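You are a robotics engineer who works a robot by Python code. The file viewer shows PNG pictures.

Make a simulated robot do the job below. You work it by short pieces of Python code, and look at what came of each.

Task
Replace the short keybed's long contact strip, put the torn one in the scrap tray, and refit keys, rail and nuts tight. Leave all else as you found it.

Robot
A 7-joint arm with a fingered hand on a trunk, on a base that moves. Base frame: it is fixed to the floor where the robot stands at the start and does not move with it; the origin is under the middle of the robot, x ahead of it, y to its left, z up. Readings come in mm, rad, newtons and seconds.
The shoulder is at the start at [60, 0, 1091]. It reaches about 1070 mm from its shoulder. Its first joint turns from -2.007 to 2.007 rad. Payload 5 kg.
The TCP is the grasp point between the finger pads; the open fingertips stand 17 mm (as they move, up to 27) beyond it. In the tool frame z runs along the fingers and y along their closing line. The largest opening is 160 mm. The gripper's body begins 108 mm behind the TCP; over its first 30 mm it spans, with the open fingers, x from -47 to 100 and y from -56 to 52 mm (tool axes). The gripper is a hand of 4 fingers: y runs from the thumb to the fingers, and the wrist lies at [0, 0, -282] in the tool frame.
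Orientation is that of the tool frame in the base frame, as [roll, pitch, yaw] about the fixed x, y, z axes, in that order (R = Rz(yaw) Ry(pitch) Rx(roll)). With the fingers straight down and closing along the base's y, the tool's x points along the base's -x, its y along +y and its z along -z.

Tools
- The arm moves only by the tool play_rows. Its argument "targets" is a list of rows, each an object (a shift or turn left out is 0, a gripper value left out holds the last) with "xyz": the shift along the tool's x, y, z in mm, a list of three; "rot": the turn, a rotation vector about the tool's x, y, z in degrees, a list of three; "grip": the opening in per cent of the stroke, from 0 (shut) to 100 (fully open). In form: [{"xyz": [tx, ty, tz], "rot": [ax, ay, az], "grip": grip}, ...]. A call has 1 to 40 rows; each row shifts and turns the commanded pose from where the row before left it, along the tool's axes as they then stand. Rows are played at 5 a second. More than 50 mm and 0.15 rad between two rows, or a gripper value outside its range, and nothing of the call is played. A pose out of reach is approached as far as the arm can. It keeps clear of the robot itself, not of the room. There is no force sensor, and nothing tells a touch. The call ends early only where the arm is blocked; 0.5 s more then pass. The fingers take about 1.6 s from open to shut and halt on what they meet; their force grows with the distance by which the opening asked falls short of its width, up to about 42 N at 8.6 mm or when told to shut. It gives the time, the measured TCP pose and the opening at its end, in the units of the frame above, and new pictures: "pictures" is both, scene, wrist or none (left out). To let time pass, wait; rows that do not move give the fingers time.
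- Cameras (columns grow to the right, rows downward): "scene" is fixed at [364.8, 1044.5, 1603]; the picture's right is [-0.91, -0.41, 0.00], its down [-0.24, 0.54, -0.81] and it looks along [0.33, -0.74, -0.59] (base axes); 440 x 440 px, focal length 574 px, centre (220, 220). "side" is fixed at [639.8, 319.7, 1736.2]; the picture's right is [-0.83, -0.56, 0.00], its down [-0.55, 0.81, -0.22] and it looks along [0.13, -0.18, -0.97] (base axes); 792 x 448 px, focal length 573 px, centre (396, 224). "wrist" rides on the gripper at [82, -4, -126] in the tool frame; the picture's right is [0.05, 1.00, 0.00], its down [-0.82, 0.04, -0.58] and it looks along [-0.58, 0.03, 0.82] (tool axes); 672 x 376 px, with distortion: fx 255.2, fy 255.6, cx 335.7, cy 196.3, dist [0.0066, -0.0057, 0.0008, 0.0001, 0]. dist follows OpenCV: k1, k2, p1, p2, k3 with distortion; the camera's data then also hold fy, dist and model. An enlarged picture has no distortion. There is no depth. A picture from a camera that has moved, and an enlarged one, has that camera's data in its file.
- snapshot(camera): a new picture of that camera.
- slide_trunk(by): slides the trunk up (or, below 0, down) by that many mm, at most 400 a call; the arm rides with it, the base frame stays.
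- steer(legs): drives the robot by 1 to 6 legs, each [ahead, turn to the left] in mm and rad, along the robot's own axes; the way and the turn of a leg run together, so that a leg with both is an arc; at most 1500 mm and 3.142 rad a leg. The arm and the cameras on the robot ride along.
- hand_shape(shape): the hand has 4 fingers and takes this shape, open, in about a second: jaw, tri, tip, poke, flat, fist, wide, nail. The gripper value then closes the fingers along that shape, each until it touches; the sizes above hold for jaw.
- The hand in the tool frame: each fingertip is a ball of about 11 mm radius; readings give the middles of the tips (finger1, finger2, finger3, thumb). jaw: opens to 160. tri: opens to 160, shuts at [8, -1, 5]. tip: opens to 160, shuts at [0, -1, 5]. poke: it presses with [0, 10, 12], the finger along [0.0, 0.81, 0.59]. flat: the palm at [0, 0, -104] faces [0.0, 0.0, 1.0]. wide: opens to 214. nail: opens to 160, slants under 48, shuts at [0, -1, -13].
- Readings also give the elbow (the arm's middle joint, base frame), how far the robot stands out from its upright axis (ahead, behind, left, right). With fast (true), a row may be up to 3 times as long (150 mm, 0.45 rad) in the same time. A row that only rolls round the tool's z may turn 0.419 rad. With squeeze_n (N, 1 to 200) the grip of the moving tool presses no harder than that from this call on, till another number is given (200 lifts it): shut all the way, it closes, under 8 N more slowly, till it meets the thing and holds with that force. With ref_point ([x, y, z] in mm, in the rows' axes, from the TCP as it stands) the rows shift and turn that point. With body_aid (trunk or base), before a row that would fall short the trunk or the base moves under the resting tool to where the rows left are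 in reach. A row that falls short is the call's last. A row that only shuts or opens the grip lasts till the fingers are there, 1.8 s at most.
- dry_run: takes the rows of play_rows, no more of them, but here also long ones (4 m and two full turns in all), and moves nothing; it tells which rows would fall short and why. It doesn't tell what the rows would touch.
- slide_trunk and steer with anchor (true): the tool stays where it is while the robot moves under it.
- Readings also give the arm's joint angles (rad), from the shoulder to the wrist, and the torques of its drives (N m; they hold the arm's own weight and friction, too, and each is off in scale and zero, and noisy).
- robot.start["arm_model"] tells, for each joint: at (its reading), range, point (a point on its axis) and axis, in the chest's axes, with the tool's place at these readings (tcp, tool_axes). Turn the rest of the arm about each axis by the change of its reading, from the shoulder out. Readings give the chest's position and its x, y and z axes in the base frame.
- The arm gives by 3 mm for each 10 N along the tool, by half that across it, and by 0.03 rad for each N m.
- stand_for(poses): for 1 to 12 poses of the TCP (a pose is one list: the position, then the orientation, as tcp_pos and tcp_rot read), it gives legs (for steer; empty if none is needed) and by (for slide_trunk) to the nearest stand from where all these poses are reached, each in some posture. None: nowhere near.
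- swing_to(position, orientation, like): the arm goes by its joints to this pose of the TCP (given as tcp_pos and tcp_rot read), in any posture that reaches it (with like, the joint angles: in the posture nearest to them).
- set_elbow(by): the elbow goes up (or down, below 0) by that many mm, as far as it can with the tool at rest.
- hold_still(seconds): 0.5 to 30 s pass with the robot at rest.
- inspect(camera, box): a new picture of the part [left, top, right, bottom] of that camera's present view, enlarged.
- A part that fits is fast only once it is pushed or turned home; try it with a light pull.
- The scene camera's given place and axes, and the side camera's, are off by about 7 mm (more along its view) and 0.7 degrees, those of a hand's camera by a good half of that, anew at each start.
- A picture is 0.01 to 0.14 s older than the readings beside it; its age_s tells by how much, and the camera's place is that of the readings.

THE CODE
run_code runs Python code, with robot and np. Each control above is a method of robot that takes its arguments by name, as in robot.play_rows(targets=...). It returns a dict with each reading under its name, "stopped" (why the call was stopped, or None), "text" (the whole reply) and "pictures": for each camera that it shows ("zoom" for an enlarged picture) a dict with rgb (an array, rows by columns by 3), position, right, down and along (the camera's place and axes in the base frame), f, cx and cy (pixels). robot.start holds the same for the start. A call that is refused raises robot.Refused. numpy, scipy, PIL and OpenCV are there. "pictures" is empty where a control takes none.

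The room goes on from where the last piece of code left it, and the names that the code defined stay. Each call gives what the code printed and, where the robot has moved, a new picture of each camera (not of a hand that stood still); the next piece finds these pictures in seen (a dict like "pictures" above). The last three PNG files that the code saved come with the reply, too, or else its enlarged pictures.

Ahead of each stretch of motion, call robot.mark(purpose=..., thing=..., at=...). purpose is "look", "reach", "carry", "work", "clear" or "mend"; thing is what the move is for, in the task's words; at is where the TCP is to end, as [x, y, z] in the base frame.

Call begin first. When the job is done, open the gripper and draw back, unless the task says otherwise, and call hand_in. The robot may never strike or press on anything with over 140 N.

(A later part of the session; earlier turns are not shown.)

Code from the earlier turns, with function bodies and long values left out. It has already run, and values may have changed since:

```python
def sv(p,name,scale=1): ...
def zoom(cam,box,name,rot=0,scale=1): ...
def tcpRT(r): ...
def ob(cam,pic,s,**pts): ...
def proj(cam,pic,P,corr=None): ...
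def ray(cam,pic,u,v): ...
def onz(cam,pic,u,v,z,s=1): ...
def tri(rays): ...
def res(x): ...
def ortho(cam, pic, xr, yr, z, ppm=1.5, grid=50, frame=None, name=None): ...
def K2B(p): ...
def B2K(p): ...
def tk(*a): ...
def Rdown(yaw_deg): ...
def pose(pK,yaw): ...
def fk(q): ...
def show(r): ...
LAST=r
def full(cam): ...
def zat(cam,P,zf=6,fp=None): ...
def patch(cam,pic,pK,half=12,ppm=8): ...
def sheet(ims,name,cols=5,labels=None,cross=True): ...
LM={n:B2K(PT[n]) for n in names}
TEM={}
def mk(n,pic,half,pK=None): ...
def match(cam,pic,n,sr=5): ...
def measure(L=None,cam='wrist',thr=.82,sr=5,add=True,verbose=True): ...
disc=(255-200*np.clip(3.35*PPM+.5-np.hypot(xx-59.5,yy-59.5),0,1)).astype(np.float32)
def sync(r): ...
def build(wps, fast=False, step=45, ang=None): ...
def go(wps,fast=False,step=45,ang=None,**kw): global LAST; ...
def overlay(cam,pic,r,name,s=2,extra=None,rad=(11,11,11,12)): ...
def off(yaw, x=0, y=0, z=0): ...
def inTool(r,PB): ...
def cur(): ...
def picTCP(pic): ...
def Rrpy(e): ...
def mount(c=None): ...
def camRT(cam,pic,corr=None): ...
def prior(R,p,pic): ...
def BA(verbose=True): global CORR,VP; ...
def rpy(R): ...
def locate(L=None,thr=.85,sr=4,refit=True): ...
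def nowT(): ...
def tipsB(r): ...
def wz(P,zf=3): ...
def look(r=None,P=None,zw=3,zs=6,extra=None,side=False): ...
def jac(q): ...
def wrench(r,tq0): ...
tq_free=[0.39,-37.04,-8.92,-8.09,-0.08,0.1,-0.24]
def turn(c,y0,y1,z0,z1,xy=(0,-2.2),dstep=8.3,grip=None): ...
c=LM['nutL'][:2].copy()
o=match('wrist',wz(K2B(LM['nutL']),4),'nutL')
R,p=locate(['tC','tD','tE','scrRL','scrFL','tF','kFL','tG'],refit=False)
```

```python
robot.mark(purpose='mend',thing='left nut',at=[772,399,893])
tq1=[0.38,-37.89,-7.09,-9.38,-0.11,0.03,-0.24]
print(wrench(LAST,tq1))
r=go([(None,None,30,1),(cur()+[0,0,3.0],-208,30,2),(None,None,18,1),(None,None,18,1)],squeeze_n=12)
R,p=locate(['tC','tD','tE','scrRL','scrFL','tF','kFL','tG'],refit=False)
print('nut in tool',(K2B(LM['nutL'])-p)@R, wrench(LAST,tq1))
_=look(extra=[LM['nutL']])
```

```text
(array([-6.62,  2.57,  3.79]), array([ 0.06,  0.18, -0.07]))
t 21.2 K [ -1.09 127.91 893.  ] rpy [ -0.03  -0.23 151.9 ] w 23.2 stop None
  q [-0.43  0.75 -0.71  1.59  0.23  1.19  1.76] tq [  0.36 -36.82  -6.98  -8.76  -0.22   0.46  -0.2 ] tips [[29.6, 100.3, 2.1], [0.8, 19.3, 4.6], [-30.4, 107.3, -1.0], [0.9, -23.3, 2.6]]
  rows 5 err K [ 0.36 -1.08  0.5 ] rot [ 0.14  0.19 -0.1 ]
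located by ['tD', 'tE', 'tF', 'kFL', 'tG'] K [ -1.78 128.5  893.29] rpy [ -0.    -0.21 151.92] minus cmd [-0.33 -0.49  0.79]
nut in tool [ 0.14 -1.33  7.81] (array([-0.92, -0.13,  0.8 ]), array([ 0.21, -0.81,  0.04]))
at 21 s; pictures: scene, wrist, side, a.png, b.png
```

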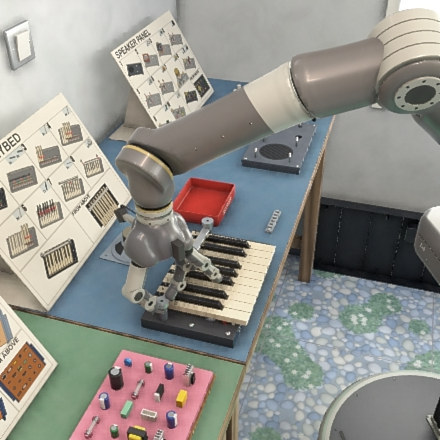

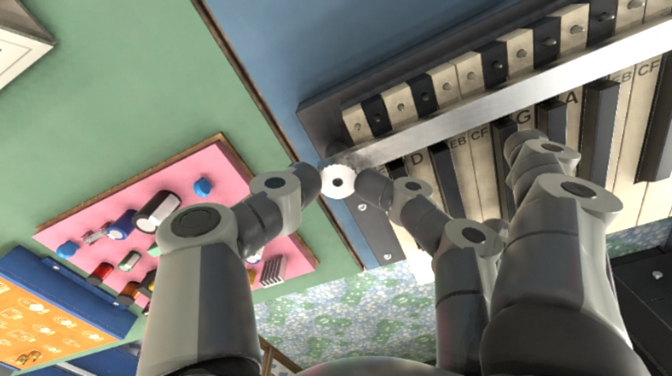

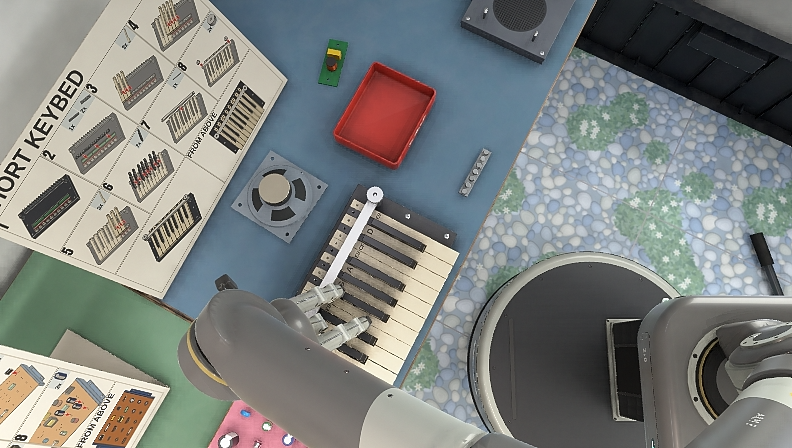

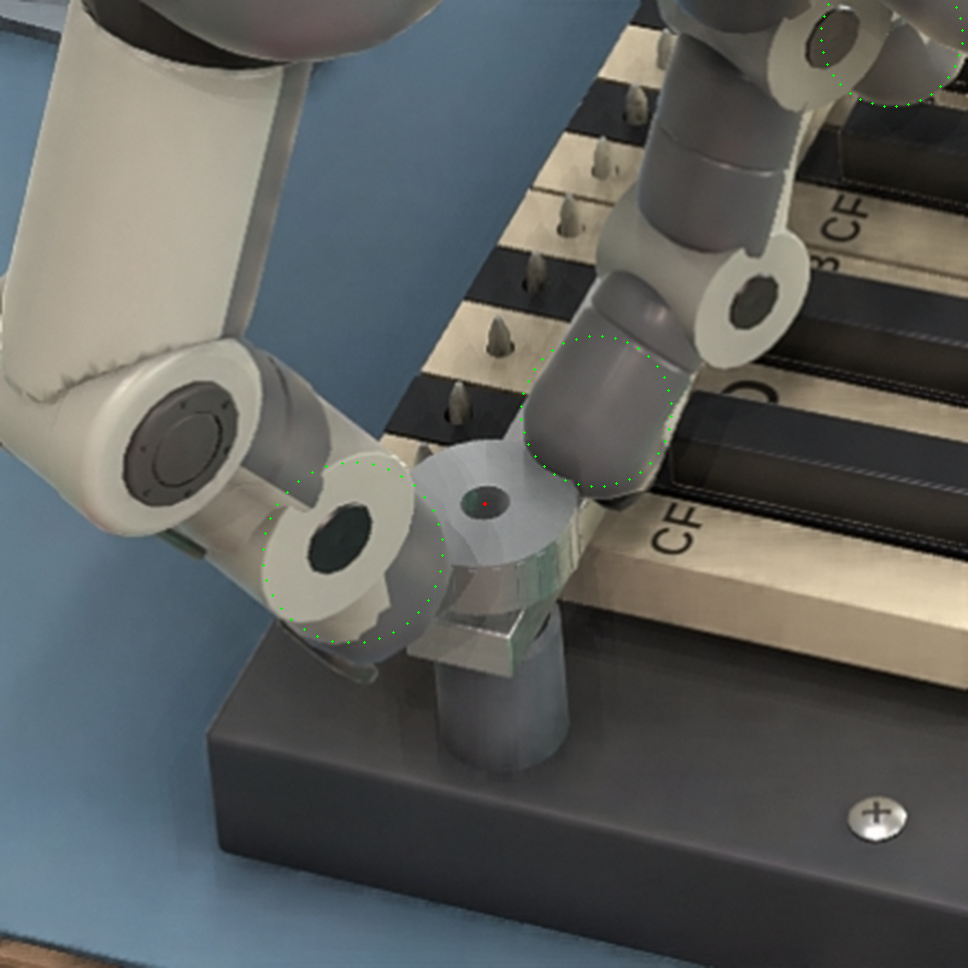

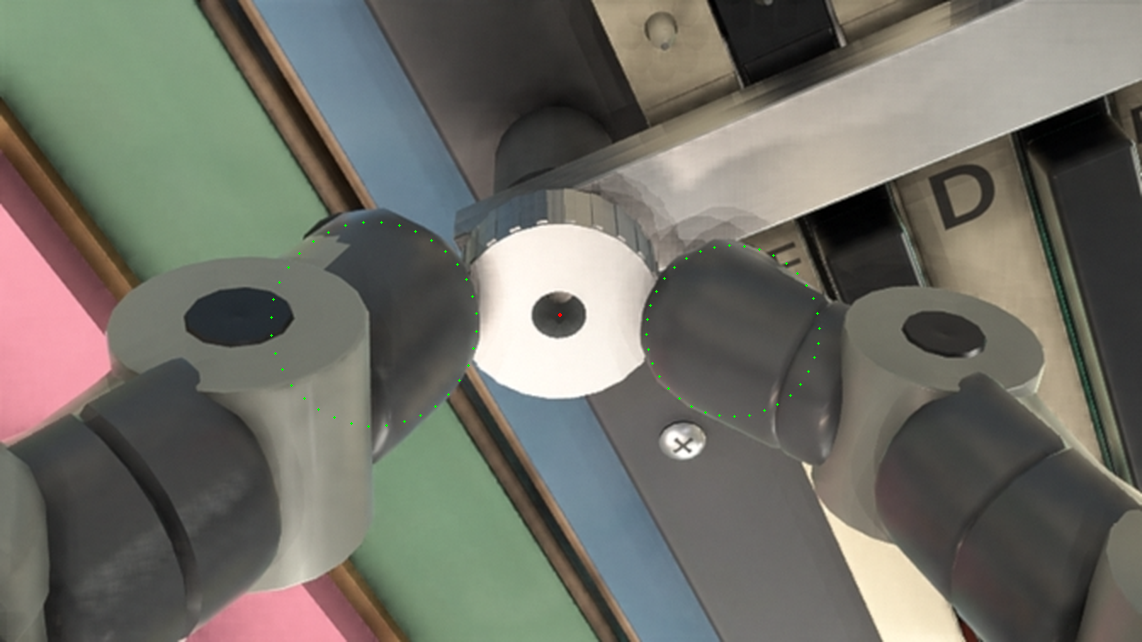

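```python
robot.mark(purpose='work',thing='left nut',at=[772,399,893])
nutpic0=wz(K2B(LM['nutL']),6)
c=LM['nutL'][:2]+[0.2,0.3]
r=go(turn(c,-208,42,892.5,893.0,xy=(0,-1.3),dstep=15),fast=True)
R,p=locate(['tC','tD','tE','scrRL','scrFL','tF','kFL','tG','g1','g2','tA'],refit=True)
def nutpos(guess,z0=None):
    # top centre of a nut from the wrist and scene cameras
    LM['_n']=np.array(guess,float); TEM['_n']=(disc,6); rays=[]
    for cam,pic in (('wrist',wz(K2B(guess),5)),('scene',zat('scene',K2B(guess),6))):
        sc,d=match(cam,pic,'_n',5)
        if d is not None and sc>.75: rays.append(ray(cam,pic,*proj(cam,pic,K2B(LM['_n']+d))))
        print(cam,sc,d,end=' | ')
    TEM.pop('_n');LM.pop('_n')
    if len(rays)==2: P=B2K(tri(rays)); print('nut',P); return P
    if len(rays)==1:
        P=B2K(tri([rays[0],(K2B(guess),np.array([0,0,1.]))])); print('nut (on the given axis)',P); return P
P=nutpos(LM['nutL'])
print('nut in tool',(K2B(LM['nutL'])-p)@R)
_=look(extra=[LM['nutL']])
nutpic1=wz(K2B(LM['nutL']),6)
sheet([np.asarray(nutpic0['rgb']),np.asarray(nutpic1['rgb'])],'c.png',2,cross=False)
```

```text
t 25.0 K [ -1.75 130.91 894.1 ] rpy [-0.26 -0.23 42.58] w 20.3 stop None
  q [ 0.29  0.65  0.32  1.59 -0.54  1.09 -2.02] tq [  1.49 -34.87  -1.33  -7.84  -0.27   0.76  -0.27] tips [[30.2, 94.1, 4.3], [0.8, 19.3, 4.6], [-30.3, 95.7, 3.7], [-0.4, -21.6, 3.4]]
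  rows 17 err K [-0.03  0.02  1.1 ] rot [-0.04 -0.35  0.58]
cost 46.4 n 109 wrist corr [-4.08 -0.88 -2.28  0.27  0.4   0.09]
{'nutL': [-1.08, 129.71, 885.42], 'nutR': [-0.84, -132.13, 885.44], 'scrFL': [-126.95, 131.4, 844.83], 'scrFR': [-126.7, -134.26, 844.83], 'tD': [-19.16, 78.53, 864.11], 'tD2': [-19.05, -81.08, 864.02], 'tG': [-19.15, 11.82, 864.09], 'kFL': [-156.79, 112.26, 863.92], 'cFL': [-140.5, 142.44, 842.56]}
located by ['tC', 'tD', 'tE', 'tF'] K [ -1.32 130.55 894.62] rpy [-0.28 -0.22 42.54] minus cmd [ 0.4  -0.34  1.62]
wrist 0.98401576 [0.09 0.58 0.  ] | scene 0 None | nut (on the given axis) [ -1.2  129.83 886.2 ]
nut in tool [ 0.42 -0.74  9.2 ]
at 25 s; pictures: scene, wrist, side, a.png, b.png, c.png
```

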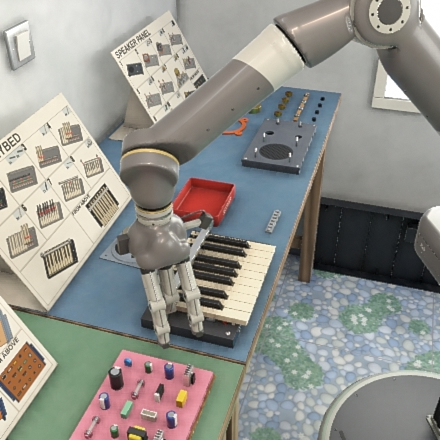

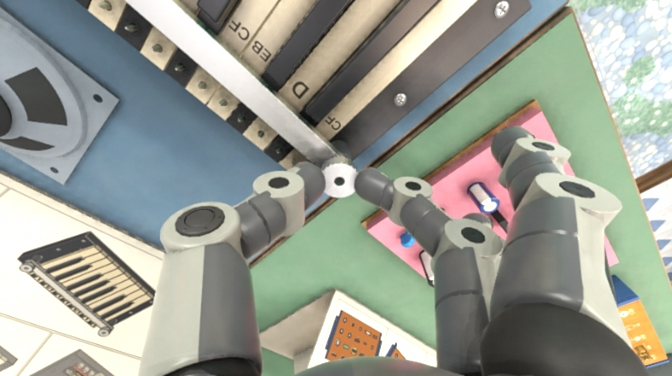

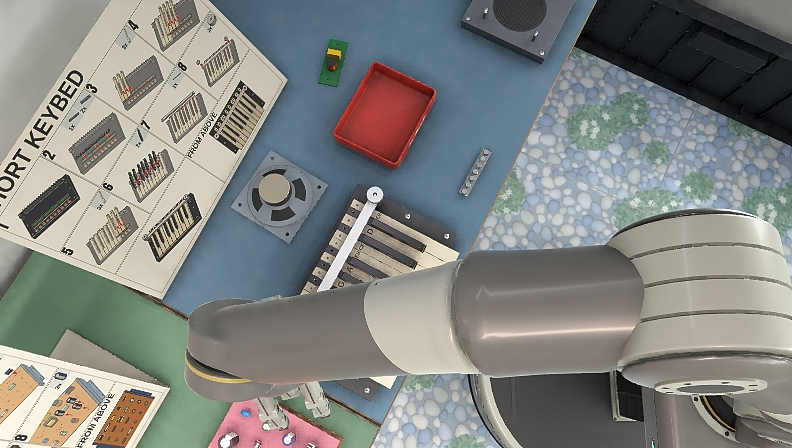

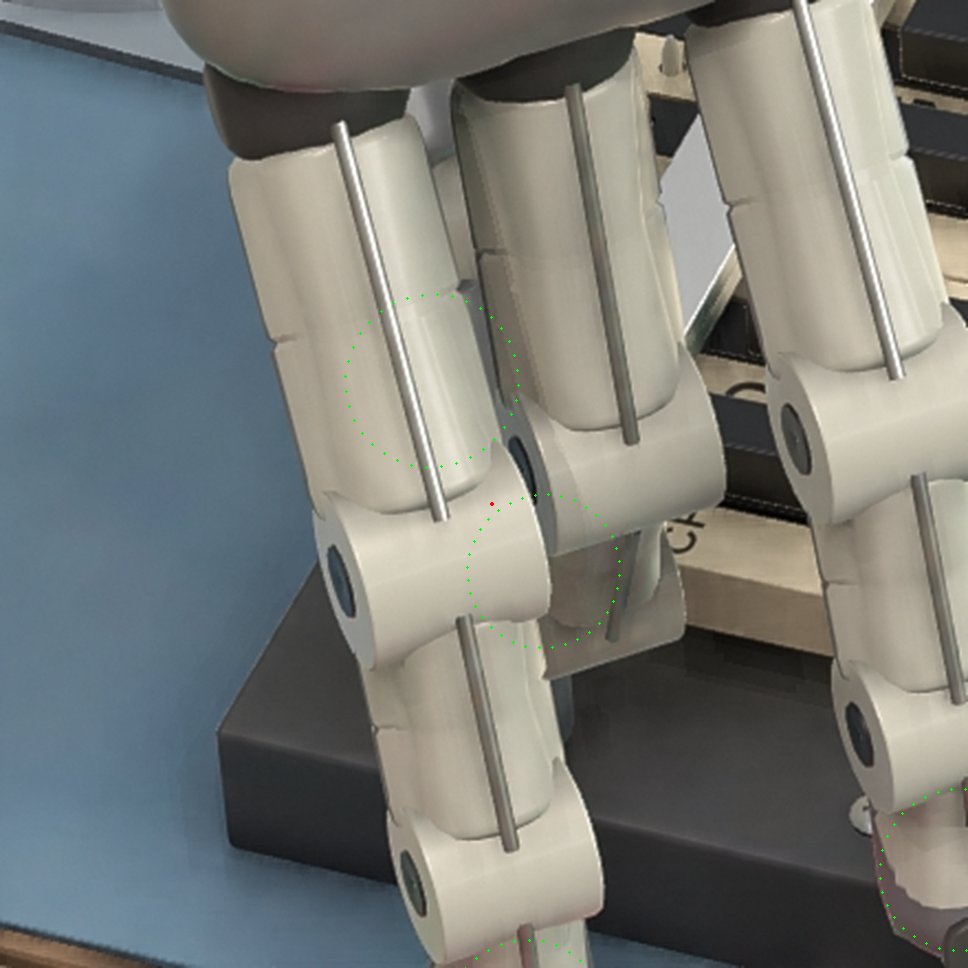

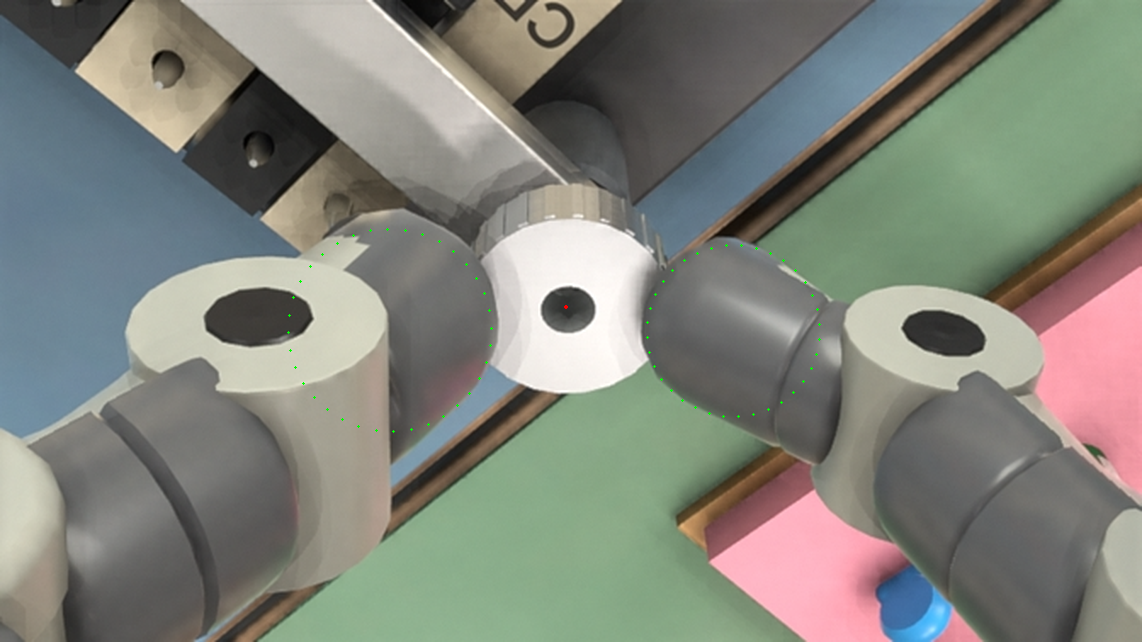

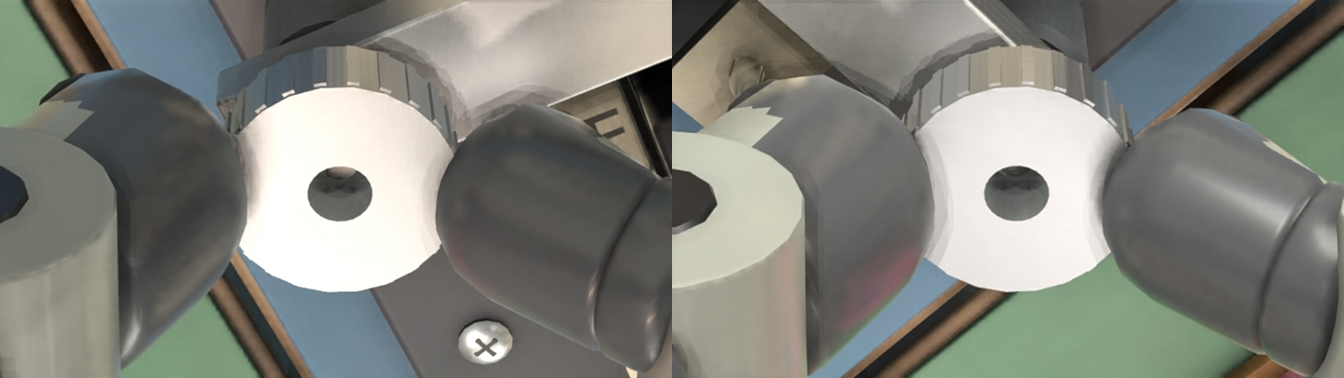

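```python
r=go(turn(c,42,100,893.0,894.0,xy=(0,-1.3),dstep=15),fast=True)
R,p=locate(['tC','tD','tE','scrRL','scrFL','tF','kFL','tG','g1','g2','tA'],refit=False)
P=nutpos(LM['nutL'])
print('nut in tool',(K2B(LM['nutL'])-p)@R, r['elbow'])
_=look(extra=[LM['nutL']])
nutpic2=wz(K2B(LM['nutL']),6)
sheet([np.asarray(nutpic1['rgb']),np.asarray(nutpic2['rgb'])],'c.png',2,cross=False)
```

```text
t 26.3 K [ -2.21 129.55 895.2 ] rpy [ -0.03  -0.11 100.45] w 20.7 stop None
  q [ 0.43  0.69  0.52  1.59 -0.7   1.14 -2.94] tq [  1.1  -33.78  -0.24  -7.77  -0.14   1.23  -0.26] tips [[30.2, 94.1, 4.3], [-0.1, 18.0, 4.8], [-30.3, 95.7, 3.7], [-0.1, -21.0, 3.6]]
  rows 4 err K [-0.08 -0.14  1.2 ] rot [ 0.12 -0.01  0.45]
located by ['tC', 'tD', 'tE', 'tF'] K [ -2.09 130.02 895.09] rpy [  0.02  -0.1  100.45] minus cmd [0.04 0.33 1.09]
wrist 0.99423456 [-0.09  0.66  0.  ] | scene 0.9669078 [ 0.54 -1.01  0.  ] | nut [ -1.   129.76 886.47]
nut in tool [ 0.48 -0.96  9.67] [522.2, 160.3, 1371.7]
at 26 s; pictures: scene, wrist, side, a.png, b.png, c.png
```

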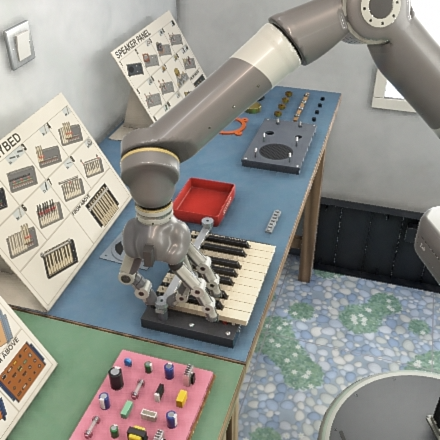

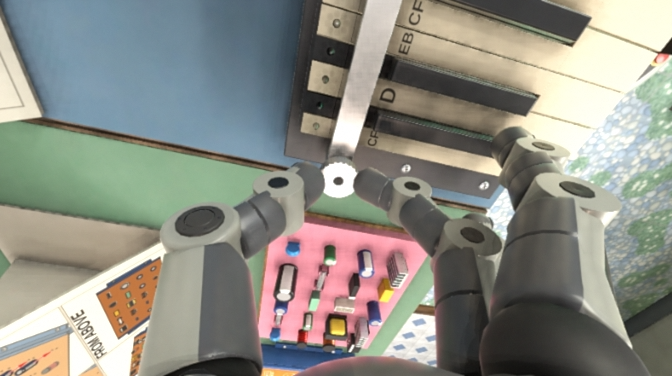

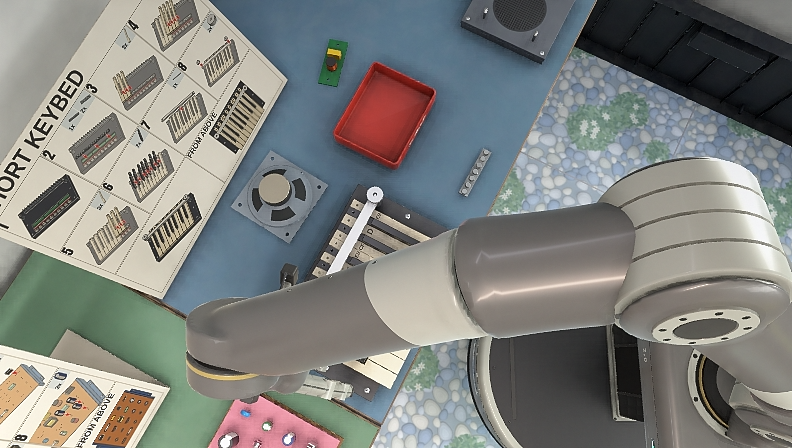

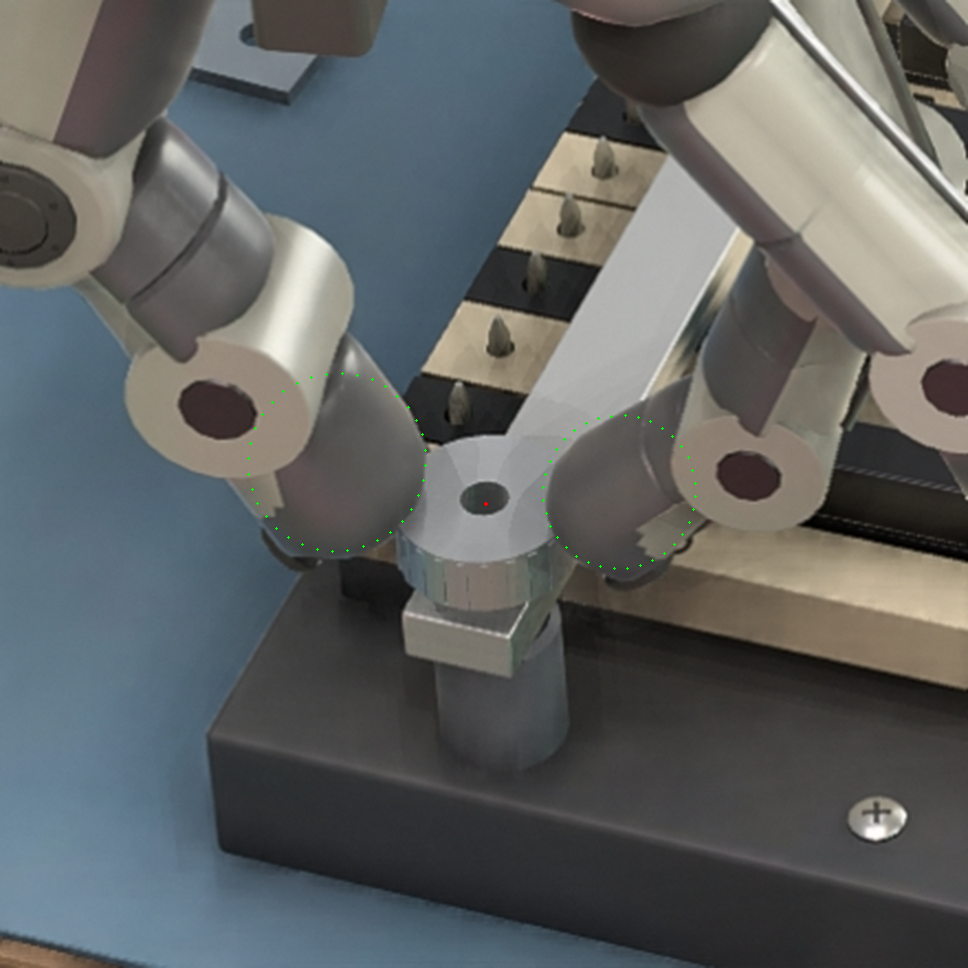

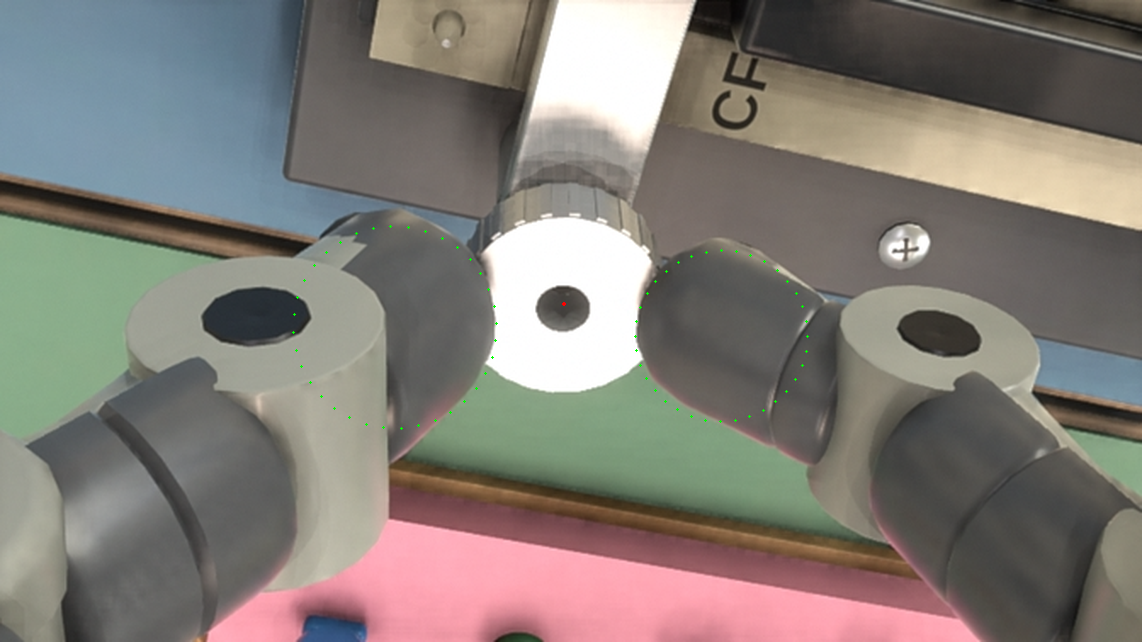

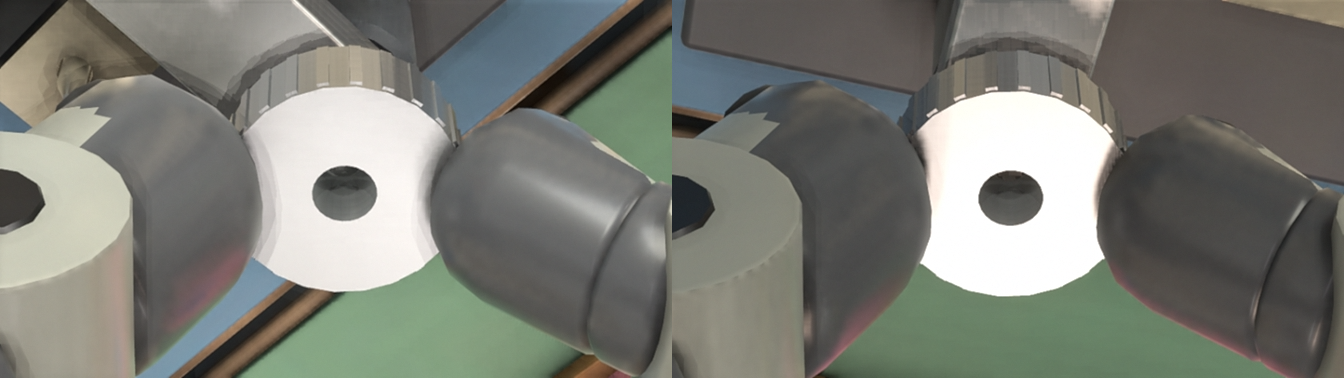

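```python
def rewind(c,y0,y1,z0,z1,gopen=35,gshut=17,sq=12,zup=1.0):
    W=[(None,None,gopen-3,1)]+turn(c,y0,y1,z0+zup,max(z1,z0)+zup*.5,xy=(0,-1.3),dstep=24,grip=gopen)
    pe=np.array([c[0],c[1],z1])-off(y1,y=-1.3)
    W+=[(pe,y1,gopen-4,1),(pe,y1,gopen-4,1),(None,None,gshut,1)]
    return go(W,fast=True,ang=25,squeeze_n=sq)
r=rewind(c,100,-270,894.0,892.3)
R,p=locate(['tC','tD','tE','tF'],refit=False); print('nut in tool',(K2B(LM['nutL']+[0,0,1.05])-p)@R)
```

```text
t 32.0 K [ -2.44 129.27 892.  ] rpy [ 0.03 -0.17 90.08] w 22.0 stop None
  q [-0.57  0.86 -0.96  1.59  0.41  1.3   2.67] tq [  0.4  -36.88  -8.78  -8.63  -0.13   0.51  -0.2 ] tips [[30.5, 107.6, -2.5], [-0.6, 18.3, 5.9], [-30.4, 110.1, -2.9], [0.5, -24.1, 4.8]]
  rows 20 err K [-0.29 -0.65 -0.3 ] rot [0.17 0.03 0.08]
located by ['tC', 'tD', 'tE'] K [ -2.34 129.2  892.07] rpy [ 0.07 -0.18 90.02] minus cmd [-0.19 -0.72 -0.23]
nut in tool [-0.55 -1.3   5.69]
at 32 s; pictures: scene, wrist, side, 261_zoom.png, 262_zoom.png, 263_zoom.png
```

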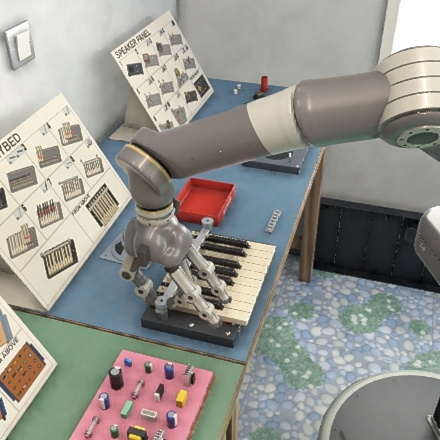

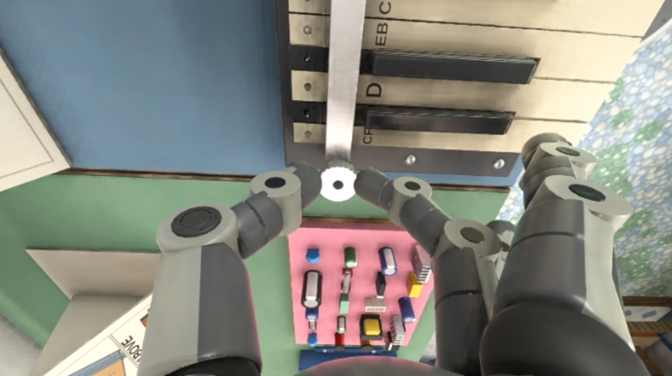

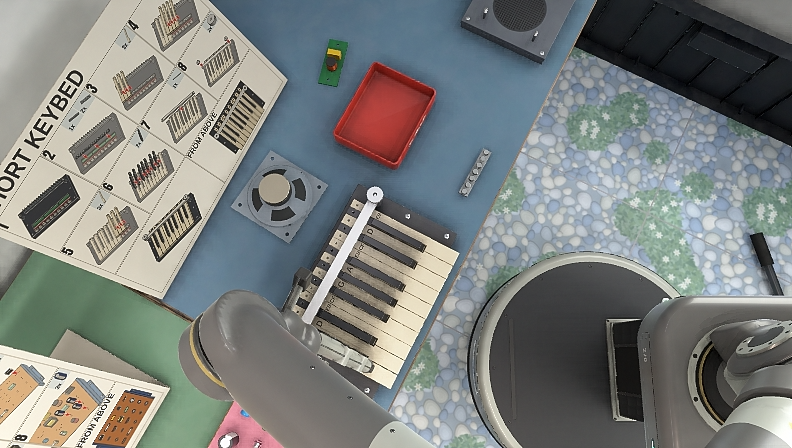

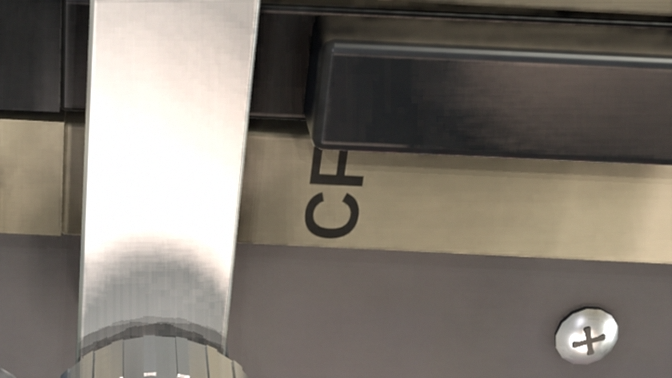

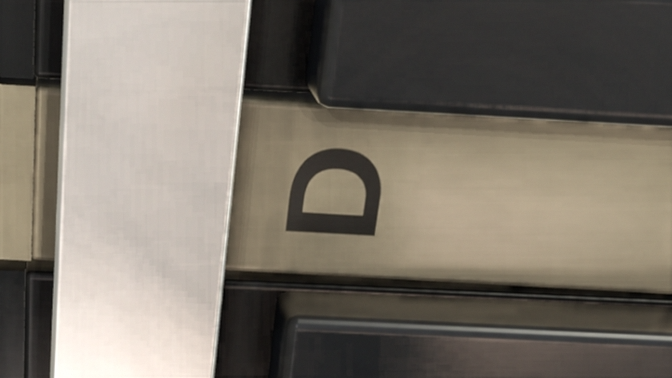

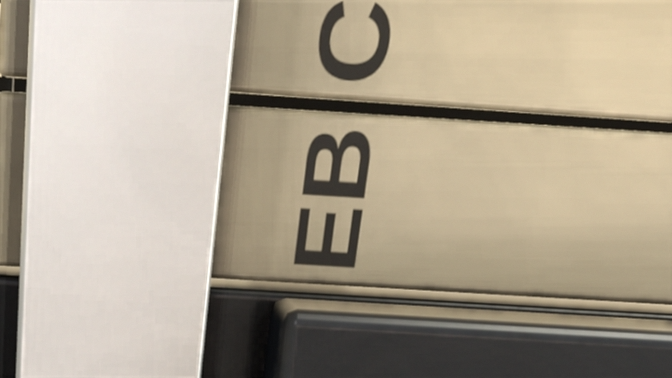

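```python
r=go(turn(c,-270,-240,892.3,893.0,xy=(0,-1.3),dstep=16)+turn(c,-240,97,893.0,894.8,xy=(0,-1.3),dstep=18),fast=True)
R,p=locate(['tC','tD','tE','tF'],refit=False)
P=nutpos(LM['nutL']+[0,0,2])
print('nut in tool',(K2B(P)-p)@R)
_=look(extra=[LM['nutL']])
```

```text
t 36.6 K [ -2.11 129.54 895.8 ] rpy [-0.03  0.11 97.24] w 21.3 stop None
  q [ 0.43  0.69  0.52  1.59 -0.7   1.14 -2.88] tq [  0.38 -37.97   0.95  -9.05   0.07   0.63  -0.17] tips [[29.9, 93.9, 5.6], [-0.1, 17.6, 5.0], [-29.9, 102.9, 0.2], [0.4, -23.4, 3.9]]
  rows 21 err K [ 0.03 -0.22  1.  ] rot [-0.11 -0.05  0.24]
located by ['tC', 'tD', 'tE', 'tF'] K [ -2.29 129.25 894.92] rpy [-0.01  0.11 97.2 ] minus cmd [-0.14 -0.51  0.12]
wrist 0.99428576 [0.04 0.12 0.  ] | scene 0.97284245 [0.04 0.01 0.  ] | nut [ -1.   129.86 887.38]
nut in tool [-0.46 -1.35  7.55]
at 37 s; pictures: scene, wrist, side, a.png, b.png
```

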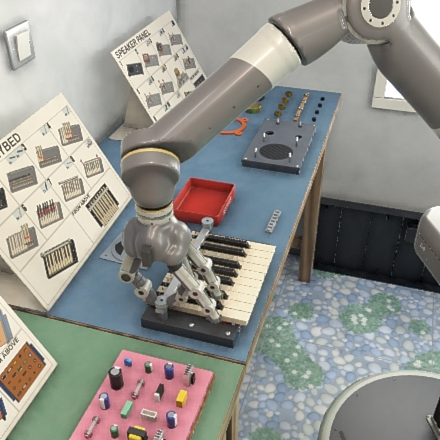

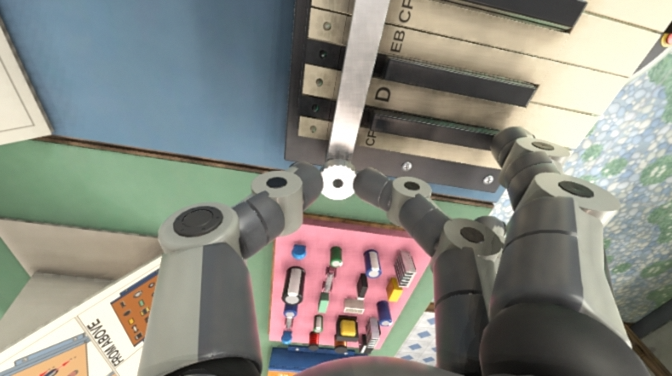

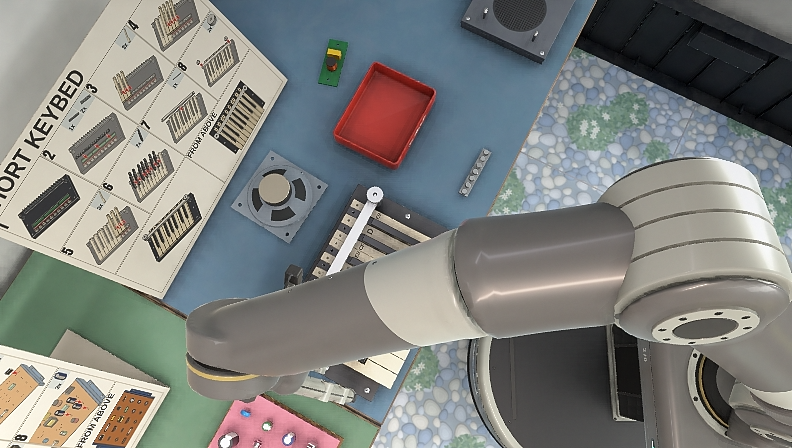

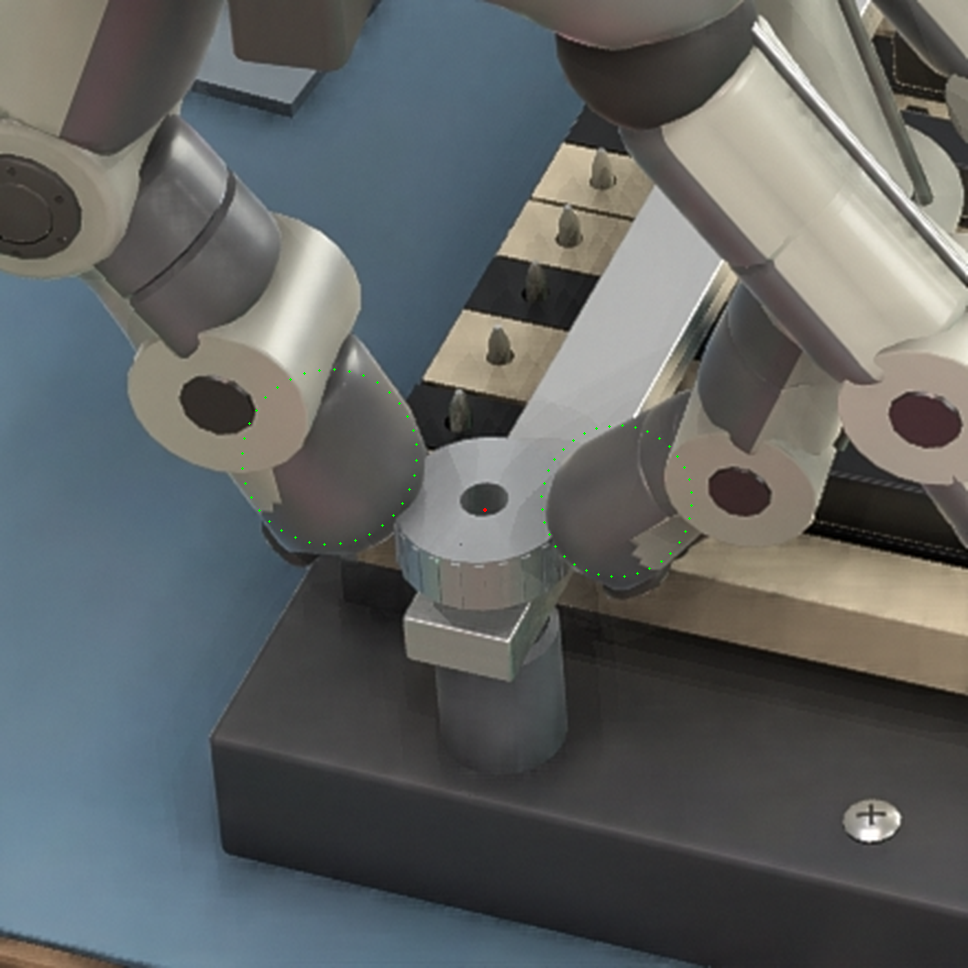

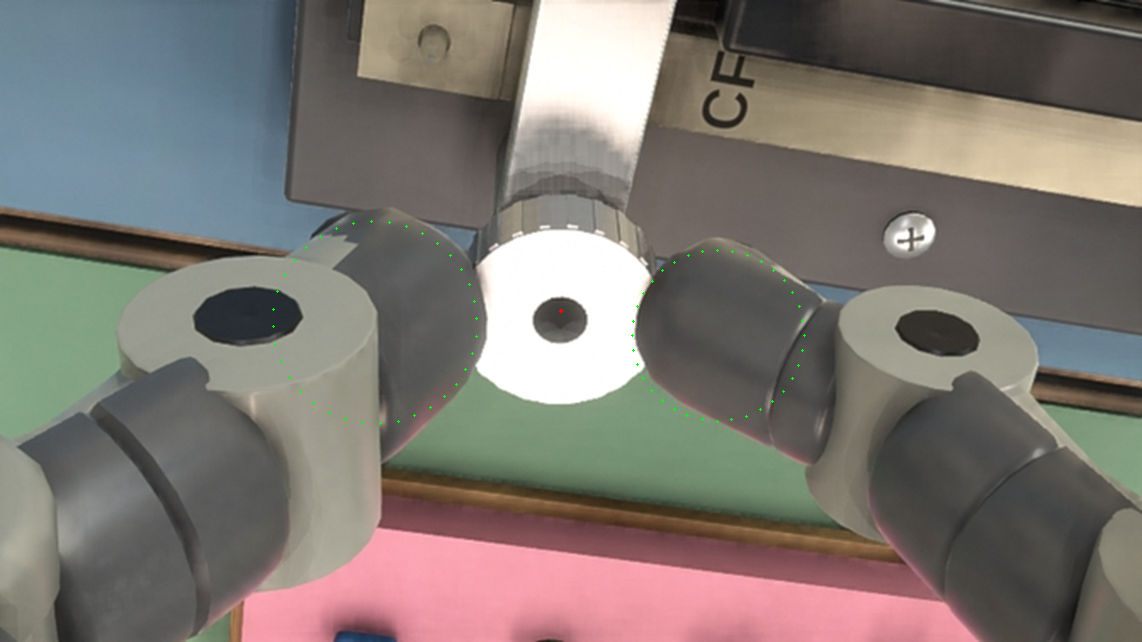

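```python
import io,contextlib
def stroke_off(c,ztop,y_now,y0,y1,z_now,L,pull=0.8):
    zg=ztop+5.6
    r=rewind(c,y_now,y0,z_now,zg)
    r=go(turn(c,y0,y1,zg,zg+(y1-y0)/360+pull,xy=(0,-1.3),dstep=18),fast=True)
    R,p=locate(L,refit=False)
    P=nutpos([c[0],c[1],ztop+(y1-y0)/360]); print('nut in tool',(K2B(P)-p)@R)
    return P
P=stroke_off(c,887.4,97,-270,97,894.8,['tC','tD','tE','tF'])
_=look(extra=[LM['nutL']])
```

```text
t 42.3 K [ -2.58 128.99 893.3 ] rpy [-0.21  0.23 90.19] w 22.5 stop None
  q [-0.58  0.86 -0.96  1.6   0.41  1.3   2.67] tq [  0.12 -37.44  -9.06  -8.49  -0.18   0.61  -0.26] tips [[29.9, 109.7, -3.0], [-0.1, 17.6, 5.0], [-29.6, 110.2, -2.3], [0.4, -23.4, 3.9]]
  rows 20 err K [-0.42 -0.93  0.3 ] rot [-0.23 -0.21  0.19]
t 47.0 K [ -1.97 129.02 894.2 ] rpy [ 0.21  0.11 97.47] w 21.7 stop None
  q [ 0.43  0.69  0.52  1.59 -0.7   1.14 -2.89] tq [  0.08 -37.78   0.75  -8.67   0.09   0.7   -0.32] tips [[29.9, 95.0, 4.1], [-0.1, 17.6, 5.0], [-29.6, 94.6, 4.1], [-0.2, -23.0, 3.0]]
  rows 21 err K [ 0.18 -0.74 -0.62] rot [-0.14  0.19  0.47]
located by ['tC', 'tD', 'tE', 'tF'] K [ -2.34 129.32 895.51] rpy [ 0.19  0.09 97.46] minus cmd [-0.19 -0.44  0.69]
wrist 0.99514276 [-0.12 -0.27  0.  ] | scene 0.9706489 [-0.2  -0.02  0.  ] | nut [ -0.99 129.75 888.26]
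nut in tool [-0.26 -1.42  7.25]
at 47 s; pictures: scene, wrist, side, a.png, b.png
```

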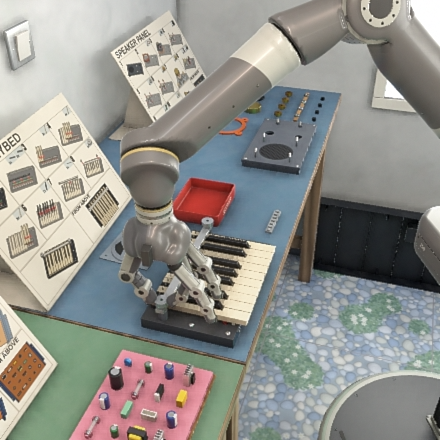

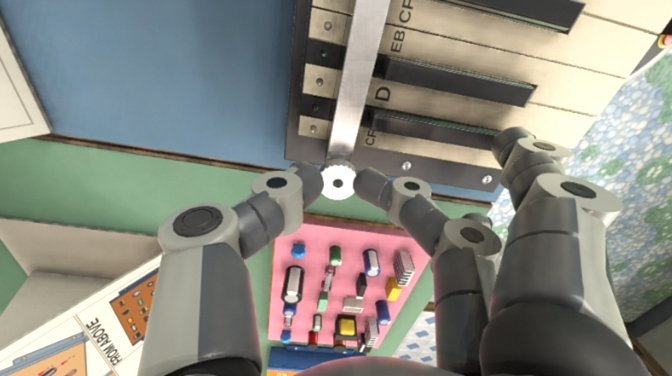

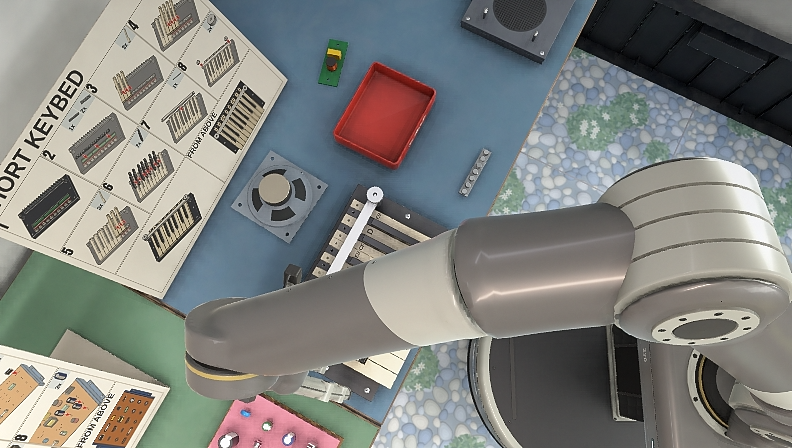

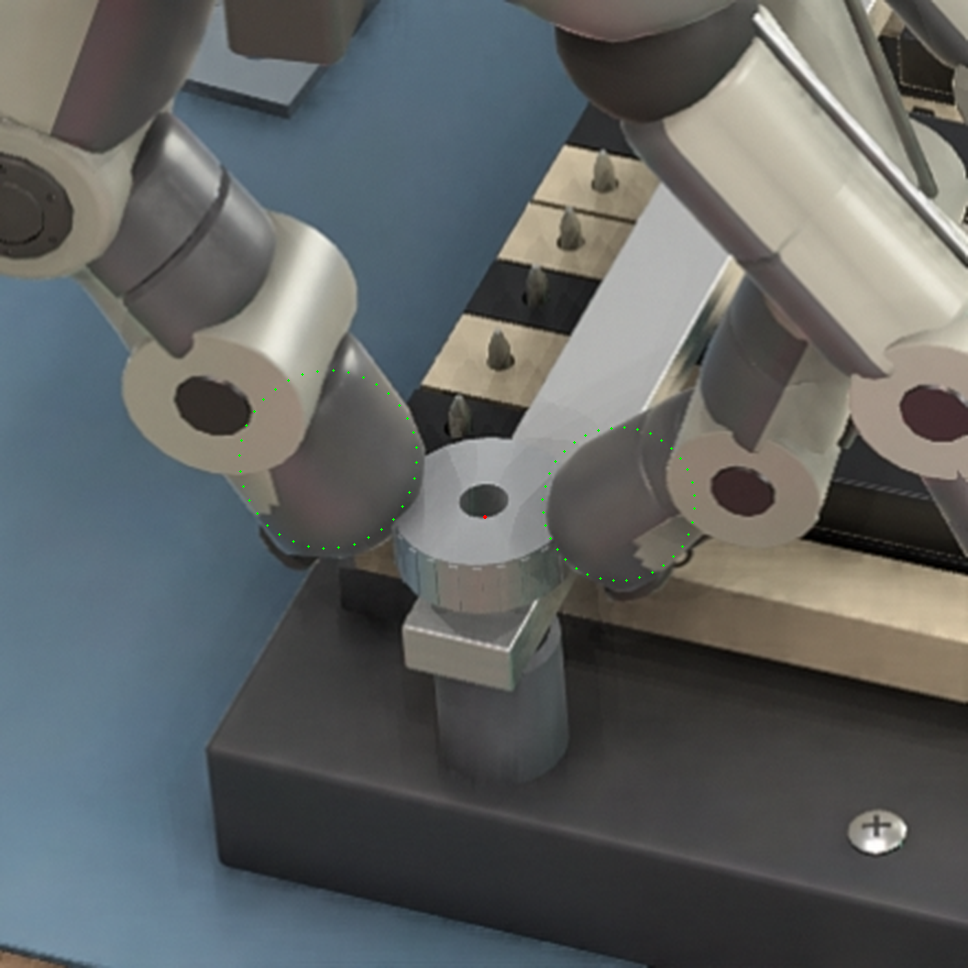

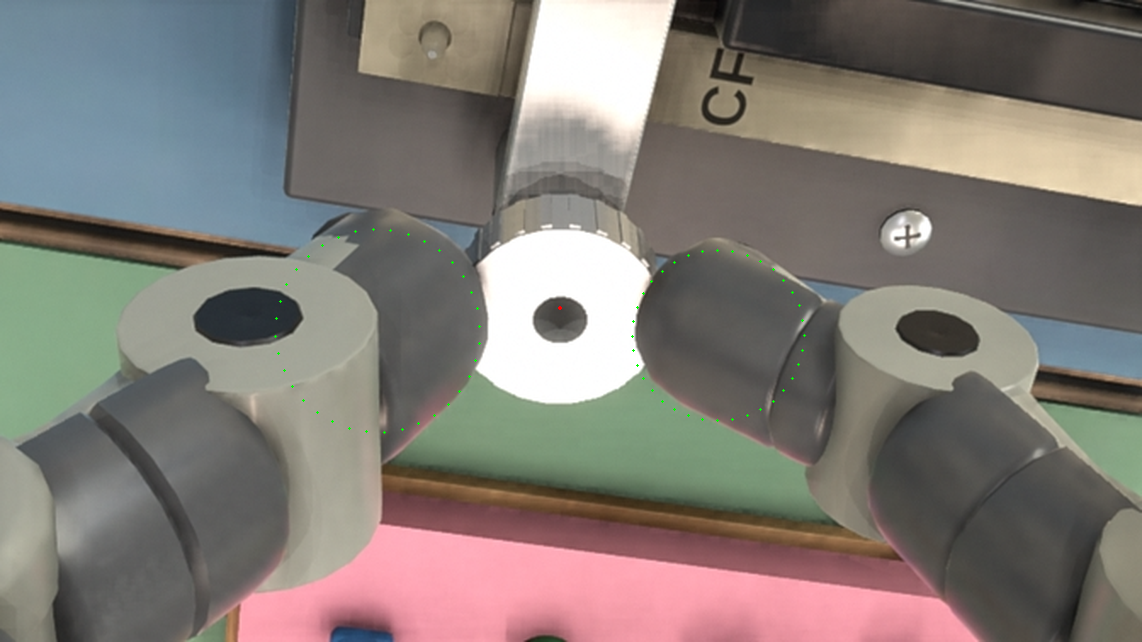

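```python
def stroke_off(c,ztop,y_now,y0,y1,z_now,L,pull=1.0,zg=None):
    zg=zg or max(ztop+3.0,892.6)
    r=rewind(c,y_now,y0,z_now,zg)
    r=go(turn(c,y0,y1,zg,zg+(y1-y0)/360+pull,xy=(0,-1.3),dstep=20),fast=True)
    R,p=locate(L,refit=False)
    P=nutpos([c[0],c[1],ztop+(y1-y0)/360]); print('nut in tool',(K2B(P)-p)@R)
    return P
P=stroke_off(c,888.3,97,-270,97,894.8,['tC','tD','tE','tF'],pull=1.5)
_=look(extra=[LM['nutL']])
```

```text
t 52.9 K [ -2.93 128.52 893.5 ] rpy [ 0.03  0.11 90.08] w 22.1 stop None
  q [-0.56  0.85 -0.94  1.59  0.39  1.29  2.68] tq [  0.76 -37.42  -9.06  -8.99  -0.14   0.33  -0.21] tips [[30.4, 105.6, -0.2], [-0.1, 17.6, 5.0], [-30.2, 108.2, -2.1], [-0.2, -23.0, 3.0]]
  rows 20 err K [-0.78 -1.4   0.9 ] rot [-0.11  0.03  0.08]
t 57.1 K [ -3.03 129.44 894.6 ] rpy [ 0.26  0.11 97.64] w 21.0 stop None
  q [ 0.44  0.69  0.53  1.59 -0.71  1.15 -2.89] tq [  0.52 -38.71   1.35  -9.48   0.17   1.15  -0.28] tips [[30.0, 94.9, 3.7], [0.8, 17.9, 6.9], [-30.0, 95.6, 4.4], [-0.2, -23.0, 3.0]]
  rows 19 err K [-0.88 -0.32 -0.52] rot [-0.15  0.25  0.64]
located by ['tC', 'tD', 'tE', 'tF'] K [ -2.5  129.34 895.44] rpy [ 0.28  0.07 97.64] minus cmd [-0.35 -0.42  0.32]
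wrist 0.9915447 [-0.15 -0.32  0.  ] | scene 0.97861594 [-0.21  0.03  0.  ] | nut [ -1.   129.74 889.12]
nut in tool [-0.21 -1.57  6.31]
at 57 s; pictures: scene, wrist, side, a.png, b.png
```

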